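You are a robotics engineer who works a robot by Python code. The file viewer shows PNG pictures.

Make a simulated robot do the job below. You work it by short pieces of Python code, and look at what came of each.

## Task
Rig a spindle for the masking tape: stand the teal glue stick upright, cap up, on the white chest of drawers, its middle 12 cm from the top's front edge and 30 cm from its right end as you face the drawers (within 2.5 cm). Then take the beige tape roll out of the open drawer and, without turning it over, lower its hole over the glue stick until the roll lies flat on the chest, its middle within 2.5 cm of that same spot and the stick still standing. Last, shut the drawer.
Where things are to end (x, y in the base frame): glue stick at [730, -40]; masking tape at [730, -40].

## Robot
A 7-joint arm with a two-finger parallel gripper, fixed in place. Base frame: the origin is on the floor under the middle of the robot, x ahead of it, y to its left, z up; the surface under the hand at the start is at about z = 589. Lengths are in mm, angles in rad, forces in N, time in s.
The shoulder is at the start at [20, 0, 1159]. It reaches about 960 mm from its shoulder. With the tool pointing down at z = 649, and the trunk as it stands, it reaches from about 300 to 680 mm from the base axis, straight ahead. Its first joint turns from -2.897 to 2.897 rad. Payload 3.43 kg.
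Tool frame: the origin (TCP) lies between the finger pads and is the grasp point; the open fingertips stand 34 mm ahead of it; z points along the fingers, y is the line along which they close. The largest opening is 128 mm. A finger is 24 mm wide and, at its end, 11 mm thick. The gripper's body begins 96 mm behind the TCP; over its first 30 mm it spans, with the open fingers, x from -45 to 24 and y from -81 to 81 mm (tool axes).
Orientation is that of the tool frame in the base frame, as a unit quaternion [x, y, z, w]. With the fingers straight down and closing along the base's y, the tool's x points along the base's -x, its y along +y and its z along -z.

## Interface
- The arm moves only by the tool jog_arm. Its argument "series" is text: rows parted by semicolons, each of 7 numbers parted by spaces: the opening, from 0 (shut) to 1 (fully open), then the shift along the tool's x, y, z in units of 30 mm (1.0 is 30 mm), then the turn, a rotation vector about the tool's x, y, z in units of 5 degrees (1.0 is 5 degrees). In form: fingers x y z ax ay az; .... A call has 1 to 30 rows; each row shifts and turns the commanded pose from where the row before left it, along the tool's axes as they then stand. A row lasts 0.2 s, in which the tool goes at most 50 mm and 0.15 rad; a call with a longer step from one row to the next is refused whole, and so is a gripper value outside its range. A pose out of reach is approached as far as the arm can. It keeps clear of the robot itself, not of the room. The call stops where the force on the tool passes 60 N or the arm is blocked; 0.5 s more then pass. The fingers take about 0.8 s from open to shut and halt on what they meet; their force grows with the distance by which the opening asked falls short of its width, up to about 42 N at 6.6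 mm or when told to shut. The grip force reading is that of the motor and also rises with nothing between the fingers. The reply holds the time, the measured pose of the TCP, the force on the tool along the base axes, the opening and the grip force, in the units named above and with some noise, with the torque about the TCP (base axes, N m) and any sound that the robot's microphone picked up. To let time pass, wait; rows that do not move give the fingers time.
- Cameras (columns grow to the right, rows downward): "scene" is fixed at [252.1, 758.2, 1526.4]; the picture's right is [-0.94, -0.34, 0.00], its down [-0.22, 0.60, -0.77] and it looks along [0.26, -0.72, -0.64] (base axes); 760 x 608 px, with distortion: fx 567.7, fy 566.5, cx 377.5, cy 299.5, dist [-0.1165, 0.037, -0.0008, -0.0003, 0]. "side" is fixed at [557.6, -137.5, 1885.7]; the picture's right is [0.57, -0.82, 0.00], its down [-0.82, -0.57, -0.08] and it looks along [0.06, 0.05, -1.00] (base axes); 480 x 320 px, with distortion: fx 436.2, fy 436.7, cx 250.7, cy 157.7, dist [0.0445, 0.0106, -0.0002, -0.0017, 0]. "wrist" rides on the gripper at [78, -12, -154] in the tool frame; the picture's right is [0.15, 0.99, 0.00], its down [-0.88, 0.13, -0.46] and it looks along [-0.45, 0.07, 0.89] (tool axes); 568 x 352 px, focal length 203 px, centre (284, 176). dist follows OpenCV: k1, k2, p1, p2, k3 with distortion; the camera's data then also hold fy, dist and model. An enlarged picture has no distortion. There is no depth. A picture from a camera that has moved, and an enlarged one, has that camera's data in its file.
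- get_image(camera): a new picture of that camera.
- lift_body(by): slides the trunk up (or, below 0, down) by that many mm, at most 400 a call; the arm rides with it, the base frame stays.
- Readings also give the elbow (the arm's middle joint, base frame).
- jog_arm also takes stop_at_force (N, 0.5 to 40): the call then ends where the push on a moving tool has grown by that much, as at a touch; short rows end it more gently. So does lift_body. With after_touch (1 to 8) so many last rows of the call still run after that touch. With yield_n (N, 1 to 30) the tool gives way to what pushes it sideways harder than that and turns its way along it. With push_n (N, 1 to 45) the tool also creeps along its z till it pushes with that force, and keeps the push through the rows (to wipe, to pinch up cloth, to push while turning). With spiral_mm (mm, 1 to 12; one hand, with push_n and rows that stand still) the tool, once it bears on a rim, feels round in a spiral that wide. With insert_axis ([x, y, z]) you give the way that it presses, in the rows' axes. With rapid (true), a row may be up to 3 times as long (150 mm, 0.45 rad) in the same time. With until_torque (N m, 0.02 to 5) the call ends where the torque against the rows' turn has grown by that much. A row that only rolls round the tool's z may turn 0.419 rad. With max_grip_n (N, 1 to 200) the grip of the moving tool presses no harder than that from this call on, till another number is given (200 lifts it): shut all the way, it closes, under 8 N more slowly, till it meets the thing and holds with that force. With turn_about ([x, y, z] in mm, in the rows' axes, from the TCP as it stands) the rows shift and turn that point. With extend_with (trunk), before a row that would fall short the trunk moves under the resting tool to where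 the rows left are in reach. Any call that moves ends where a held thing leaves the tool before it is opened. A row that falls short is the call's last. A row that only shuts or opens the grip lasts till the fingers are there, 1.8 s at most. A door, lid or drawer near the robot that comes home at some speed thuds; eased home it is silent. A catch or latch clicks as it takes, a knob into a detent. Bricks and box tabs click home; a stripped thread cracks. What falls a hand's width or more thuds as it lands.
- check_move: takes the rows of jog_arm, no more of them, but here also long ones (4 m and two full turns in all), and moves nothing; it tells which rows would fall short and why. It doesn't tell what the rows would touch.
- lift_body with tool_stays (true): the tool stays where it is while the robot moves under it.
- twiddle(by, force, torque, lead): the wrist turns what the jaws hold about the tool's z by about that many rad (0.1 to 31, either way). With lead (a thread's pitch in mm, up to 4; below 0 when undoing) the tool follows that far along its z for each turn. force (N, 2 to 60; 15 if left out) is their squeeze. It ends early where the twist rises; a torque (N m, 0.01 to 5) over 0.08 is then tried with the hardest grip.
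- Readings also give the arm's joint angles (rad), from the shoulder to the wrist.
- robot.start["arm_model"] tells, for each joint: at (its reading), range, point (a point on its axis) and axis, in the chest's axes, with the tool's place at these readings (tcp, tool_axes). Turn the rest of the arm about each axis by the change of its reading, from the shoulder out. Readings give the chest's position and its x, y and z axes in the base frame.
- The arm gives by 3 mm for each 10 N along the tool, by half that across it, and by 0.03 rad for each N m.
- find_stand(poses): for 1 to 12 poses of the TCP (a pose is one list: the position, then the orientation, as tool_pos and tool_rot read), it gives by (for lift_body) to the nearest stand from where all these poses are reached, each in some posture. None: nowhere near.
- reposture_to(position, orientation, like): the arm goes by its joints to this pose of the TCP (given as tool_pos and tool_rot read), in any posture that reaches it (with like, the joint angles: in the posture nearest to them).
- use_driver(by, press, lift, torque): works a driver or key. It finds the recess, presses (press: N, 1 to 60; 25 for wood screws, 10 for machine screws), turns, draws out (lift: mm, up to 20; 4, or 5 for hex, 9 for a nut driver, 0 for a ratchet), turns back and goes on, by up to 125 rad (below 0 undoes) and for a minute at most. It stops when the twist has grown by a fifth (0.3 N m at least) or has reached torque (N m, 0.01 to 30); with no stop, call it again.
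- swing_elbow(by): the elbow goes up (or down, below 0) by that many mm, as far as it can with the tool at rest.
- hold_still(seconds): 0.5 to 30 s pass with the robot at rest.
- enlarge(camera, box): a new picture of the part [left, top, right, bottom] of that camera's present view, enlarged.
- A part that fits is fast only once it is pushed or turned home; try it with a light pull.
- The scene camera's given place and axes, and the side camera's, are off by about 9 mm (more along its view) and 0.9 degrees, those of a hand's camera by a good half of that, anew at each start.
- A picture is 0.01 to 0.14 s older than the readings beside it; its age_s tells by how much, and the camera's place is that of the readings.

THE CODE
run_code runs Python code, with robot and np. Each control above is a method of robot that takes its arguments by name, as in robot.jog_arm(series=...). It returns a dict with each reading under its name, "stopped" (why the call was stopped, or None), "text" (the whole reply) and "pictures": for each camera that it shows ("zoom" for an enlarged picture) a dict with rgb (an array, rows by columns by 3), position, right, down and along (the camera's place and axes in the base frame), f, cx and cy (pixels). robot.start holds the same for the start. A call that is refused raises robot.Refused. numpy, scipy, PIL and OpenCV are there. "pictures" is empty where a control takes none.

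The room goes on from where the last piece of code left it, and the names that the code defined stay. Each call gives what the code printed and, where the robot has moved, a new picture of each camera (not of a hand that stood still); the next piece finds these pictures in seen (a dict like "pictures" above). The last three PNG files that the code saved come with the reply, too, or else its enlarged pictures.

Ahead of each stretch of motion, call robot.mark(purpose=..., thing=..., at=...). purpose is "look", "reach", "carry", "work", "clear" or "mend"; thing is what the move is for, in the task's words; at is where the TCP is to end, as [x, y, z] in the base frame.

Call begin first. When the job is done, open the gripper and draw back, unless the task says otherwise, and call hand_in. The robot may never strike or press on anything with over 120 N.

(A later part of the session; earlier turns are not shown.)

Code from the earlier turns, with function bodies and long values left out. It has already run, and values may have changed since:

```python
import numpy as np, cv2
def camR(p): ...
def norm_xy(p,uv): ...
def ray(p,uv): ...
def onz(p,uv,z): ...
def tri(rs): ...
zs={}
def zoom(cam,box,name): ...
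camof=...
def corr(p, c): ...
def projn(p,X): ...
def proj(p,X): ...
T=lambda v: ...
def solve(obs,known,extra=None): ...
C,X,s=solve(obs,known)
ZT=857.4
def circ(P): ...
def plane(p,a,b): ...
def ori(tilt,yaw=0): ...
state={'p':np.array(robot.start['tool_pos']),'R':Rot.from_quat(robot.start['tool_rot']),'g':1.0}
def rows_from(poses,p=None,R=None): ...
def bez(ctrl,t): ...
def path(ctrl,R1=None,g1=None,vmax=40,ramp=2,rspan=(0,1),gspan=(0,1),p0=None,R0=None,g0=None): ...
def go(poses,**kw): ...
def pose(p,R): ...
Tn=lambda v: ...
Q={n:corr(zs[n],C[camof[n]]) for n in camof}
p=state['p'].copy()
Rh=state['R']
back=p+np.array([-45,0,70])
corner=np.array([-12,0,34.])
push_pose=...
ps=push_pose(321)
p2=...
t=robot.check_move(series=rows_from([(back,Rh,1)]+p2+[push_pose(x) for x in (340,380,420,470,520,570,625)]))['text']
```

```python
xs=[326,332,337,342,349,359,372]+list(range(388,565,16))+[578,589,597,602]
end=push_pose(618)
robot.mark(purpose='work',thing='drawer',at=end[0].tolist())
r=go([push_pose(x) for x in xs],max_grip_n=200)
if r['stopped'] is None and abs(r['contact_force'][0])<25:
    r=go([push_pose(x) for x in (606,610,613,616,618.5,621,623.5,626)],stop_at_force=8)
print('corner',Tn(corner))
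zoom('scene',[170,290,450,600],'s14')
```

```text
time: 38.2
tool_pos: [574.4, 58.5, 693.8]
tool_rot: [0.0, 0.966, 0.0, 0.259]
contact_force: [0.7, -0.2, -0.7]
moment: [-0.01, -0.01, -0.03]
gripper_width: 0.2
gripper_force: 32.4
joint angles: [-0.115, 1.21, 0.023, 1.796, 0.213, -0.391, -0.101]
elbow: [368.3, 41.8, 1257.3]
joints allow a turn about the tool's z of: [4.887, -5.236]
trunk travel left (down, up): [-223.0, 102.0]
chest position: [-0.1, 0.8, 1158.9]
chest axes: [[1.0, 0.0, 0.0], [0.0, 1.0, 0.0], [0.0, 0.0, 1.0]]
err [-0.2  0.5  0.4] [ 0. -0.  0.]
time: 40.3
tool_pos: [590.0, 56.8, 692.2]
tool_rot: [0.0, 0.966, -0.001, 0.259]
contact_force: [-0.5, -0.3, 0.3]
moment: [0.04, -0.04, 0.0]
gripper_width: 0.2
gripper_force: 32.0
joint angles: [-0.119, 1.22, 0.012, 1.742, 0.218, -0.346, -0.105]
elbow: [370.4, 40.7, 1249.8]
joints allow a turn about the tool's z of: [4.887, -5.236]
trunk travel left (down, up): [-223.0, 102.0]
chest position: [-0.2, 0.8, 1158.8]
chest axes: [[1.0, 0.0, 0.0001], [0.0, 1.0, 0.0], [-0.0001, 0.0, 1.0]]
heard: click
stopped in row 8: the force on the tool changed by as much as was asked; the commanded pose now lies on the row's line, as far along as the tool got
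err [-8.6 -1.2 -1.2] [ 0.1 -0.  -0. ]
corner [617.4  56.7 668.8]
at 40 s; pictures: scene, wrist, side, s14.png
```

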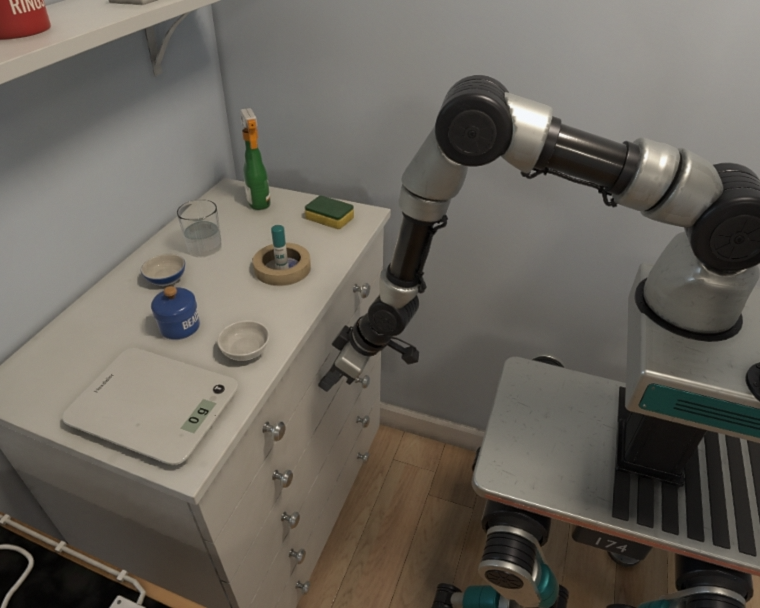

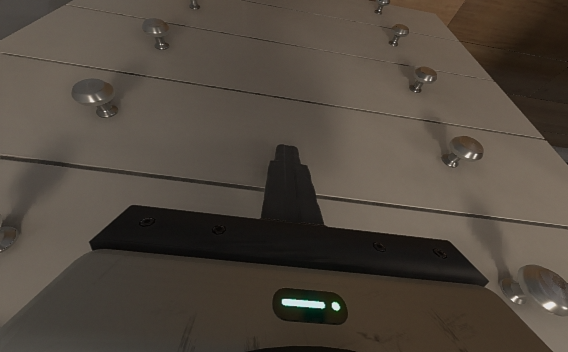

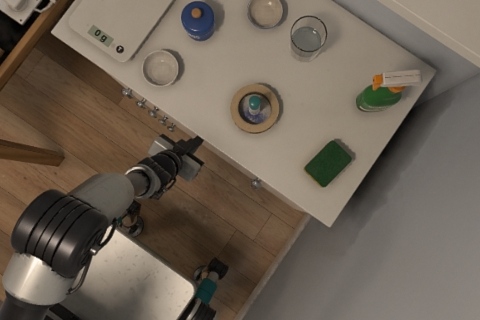

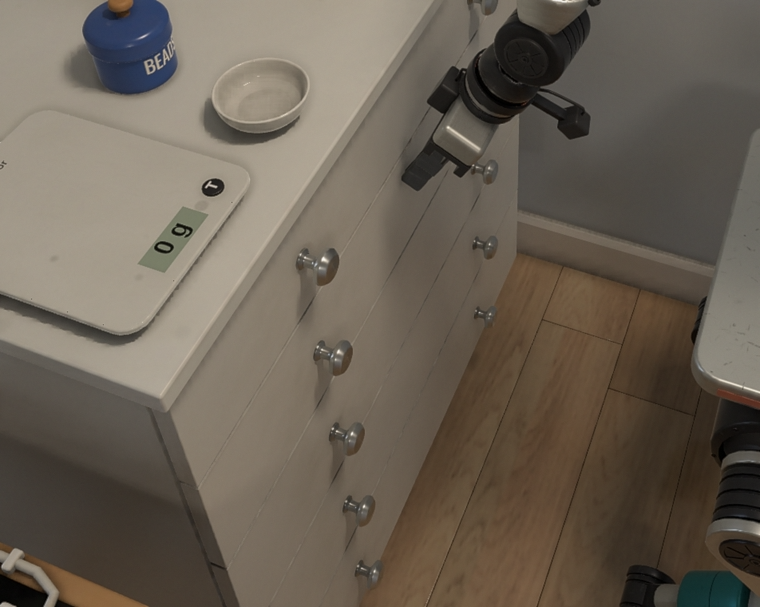

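```python
p=state['p'].copy();back=p+np.array([-110,0,80])
robot.mark(purpose='clear',thing='drawer',at=back.tolist())
r=go(path([p+[-50,0,15],back],state['R'],1.0,vmax=35,gspan=(0.12,0.7)))
zoom('scene',[160,440,320,568],'s15');zoom('side',[195,70,315,150],'f');zoom('scene',[210,180,380,316],'s16')
camof.update(s15='scene',f='side',s16='scene')
Q={n:corr(zs[n],C[camof[n]]) for n in camof}
st,_=tri([ray(Q['f'],(238,125)),ray(Q['s16'],(307,218))])
tc,tr=circ([onz(Q['f'],uv,ZT+25) for uv in [(141,153),(336,153),(238,56),(238,249)]])
print('stick',st,'from corner',st[:2]-X['FR'][:2],'tape',tc,tr,tc-X['FR'][:2])
```

```text
time: 42.9
tool_pos: [482.9, 59.0, 774.1]
tool_rot: [0.001, 0.966, -0.001, 0.26]
contact_force: [-0.6, -0.2, 0.5]
moment: [0.02, 0.01, 0.03]
gripper_width: 127.9
gripper_force: 0.0
joint angles: [-0.127, 0.941, 0.047, 2.218, 0.218, -0.55, -0.07]
elbow: [329.1, 42.2, 1341.9]
joints allow a turn about the tool's z of: [4.887, -5.236]
trunk travel left (down, up): [-223.0, 102.0]
chest position: [-0.1, 0.8, 1158.9]
chest axes: [[1.0, 0.0, 0.0], [0.0, 1.0, 0.0], [0.0, 0.0, 1.0]]
err [2.9 2.2 1.9] [ 0.  -0.1  0.1]
stick [729.7 -39.9 954.5] from corner [123.5 300.1] tape [730.1 -41.3] 56.28850918652327 [123.9 298.7]
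at 43 s; pictures: scene, wrist, side, s15.png, f.png, s16.png
```

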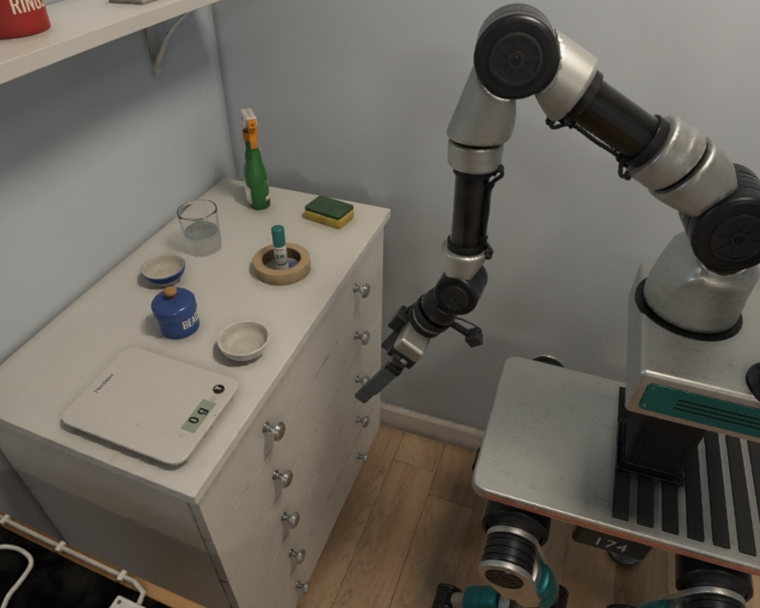

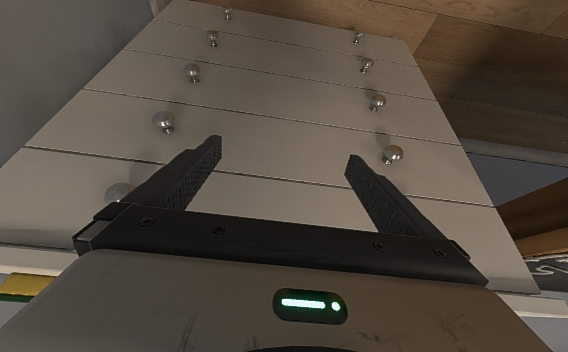

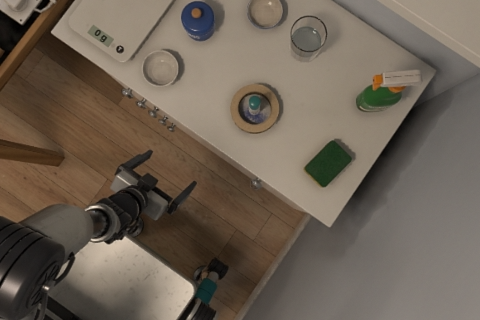

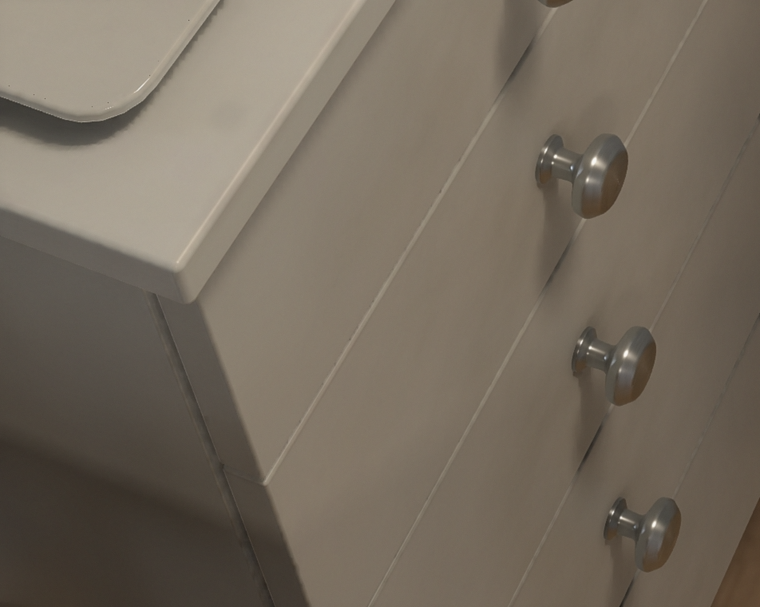

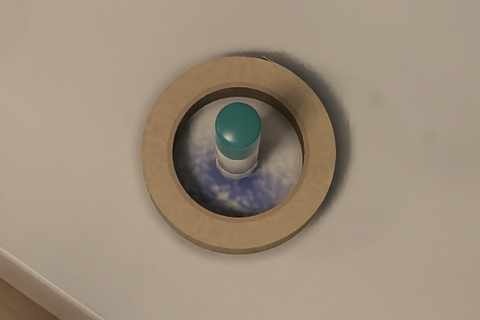

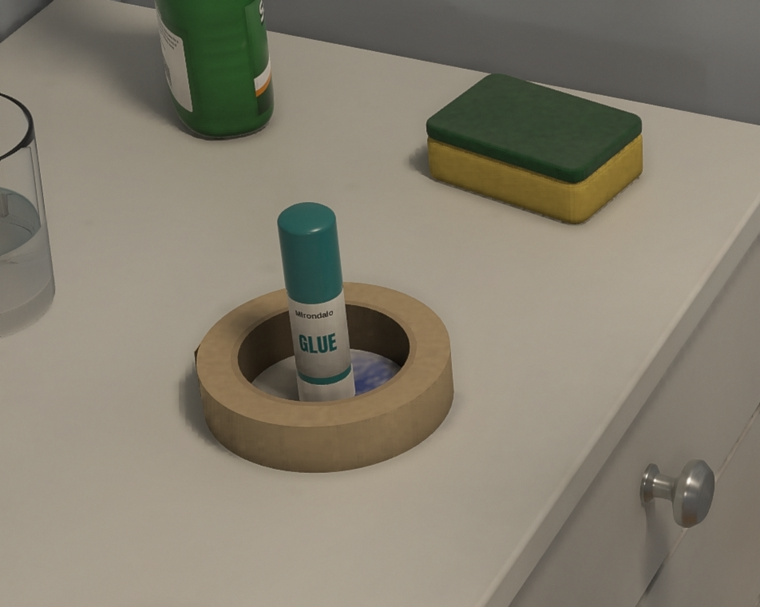

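Request:
hand_in()

```text
Handed in.
```

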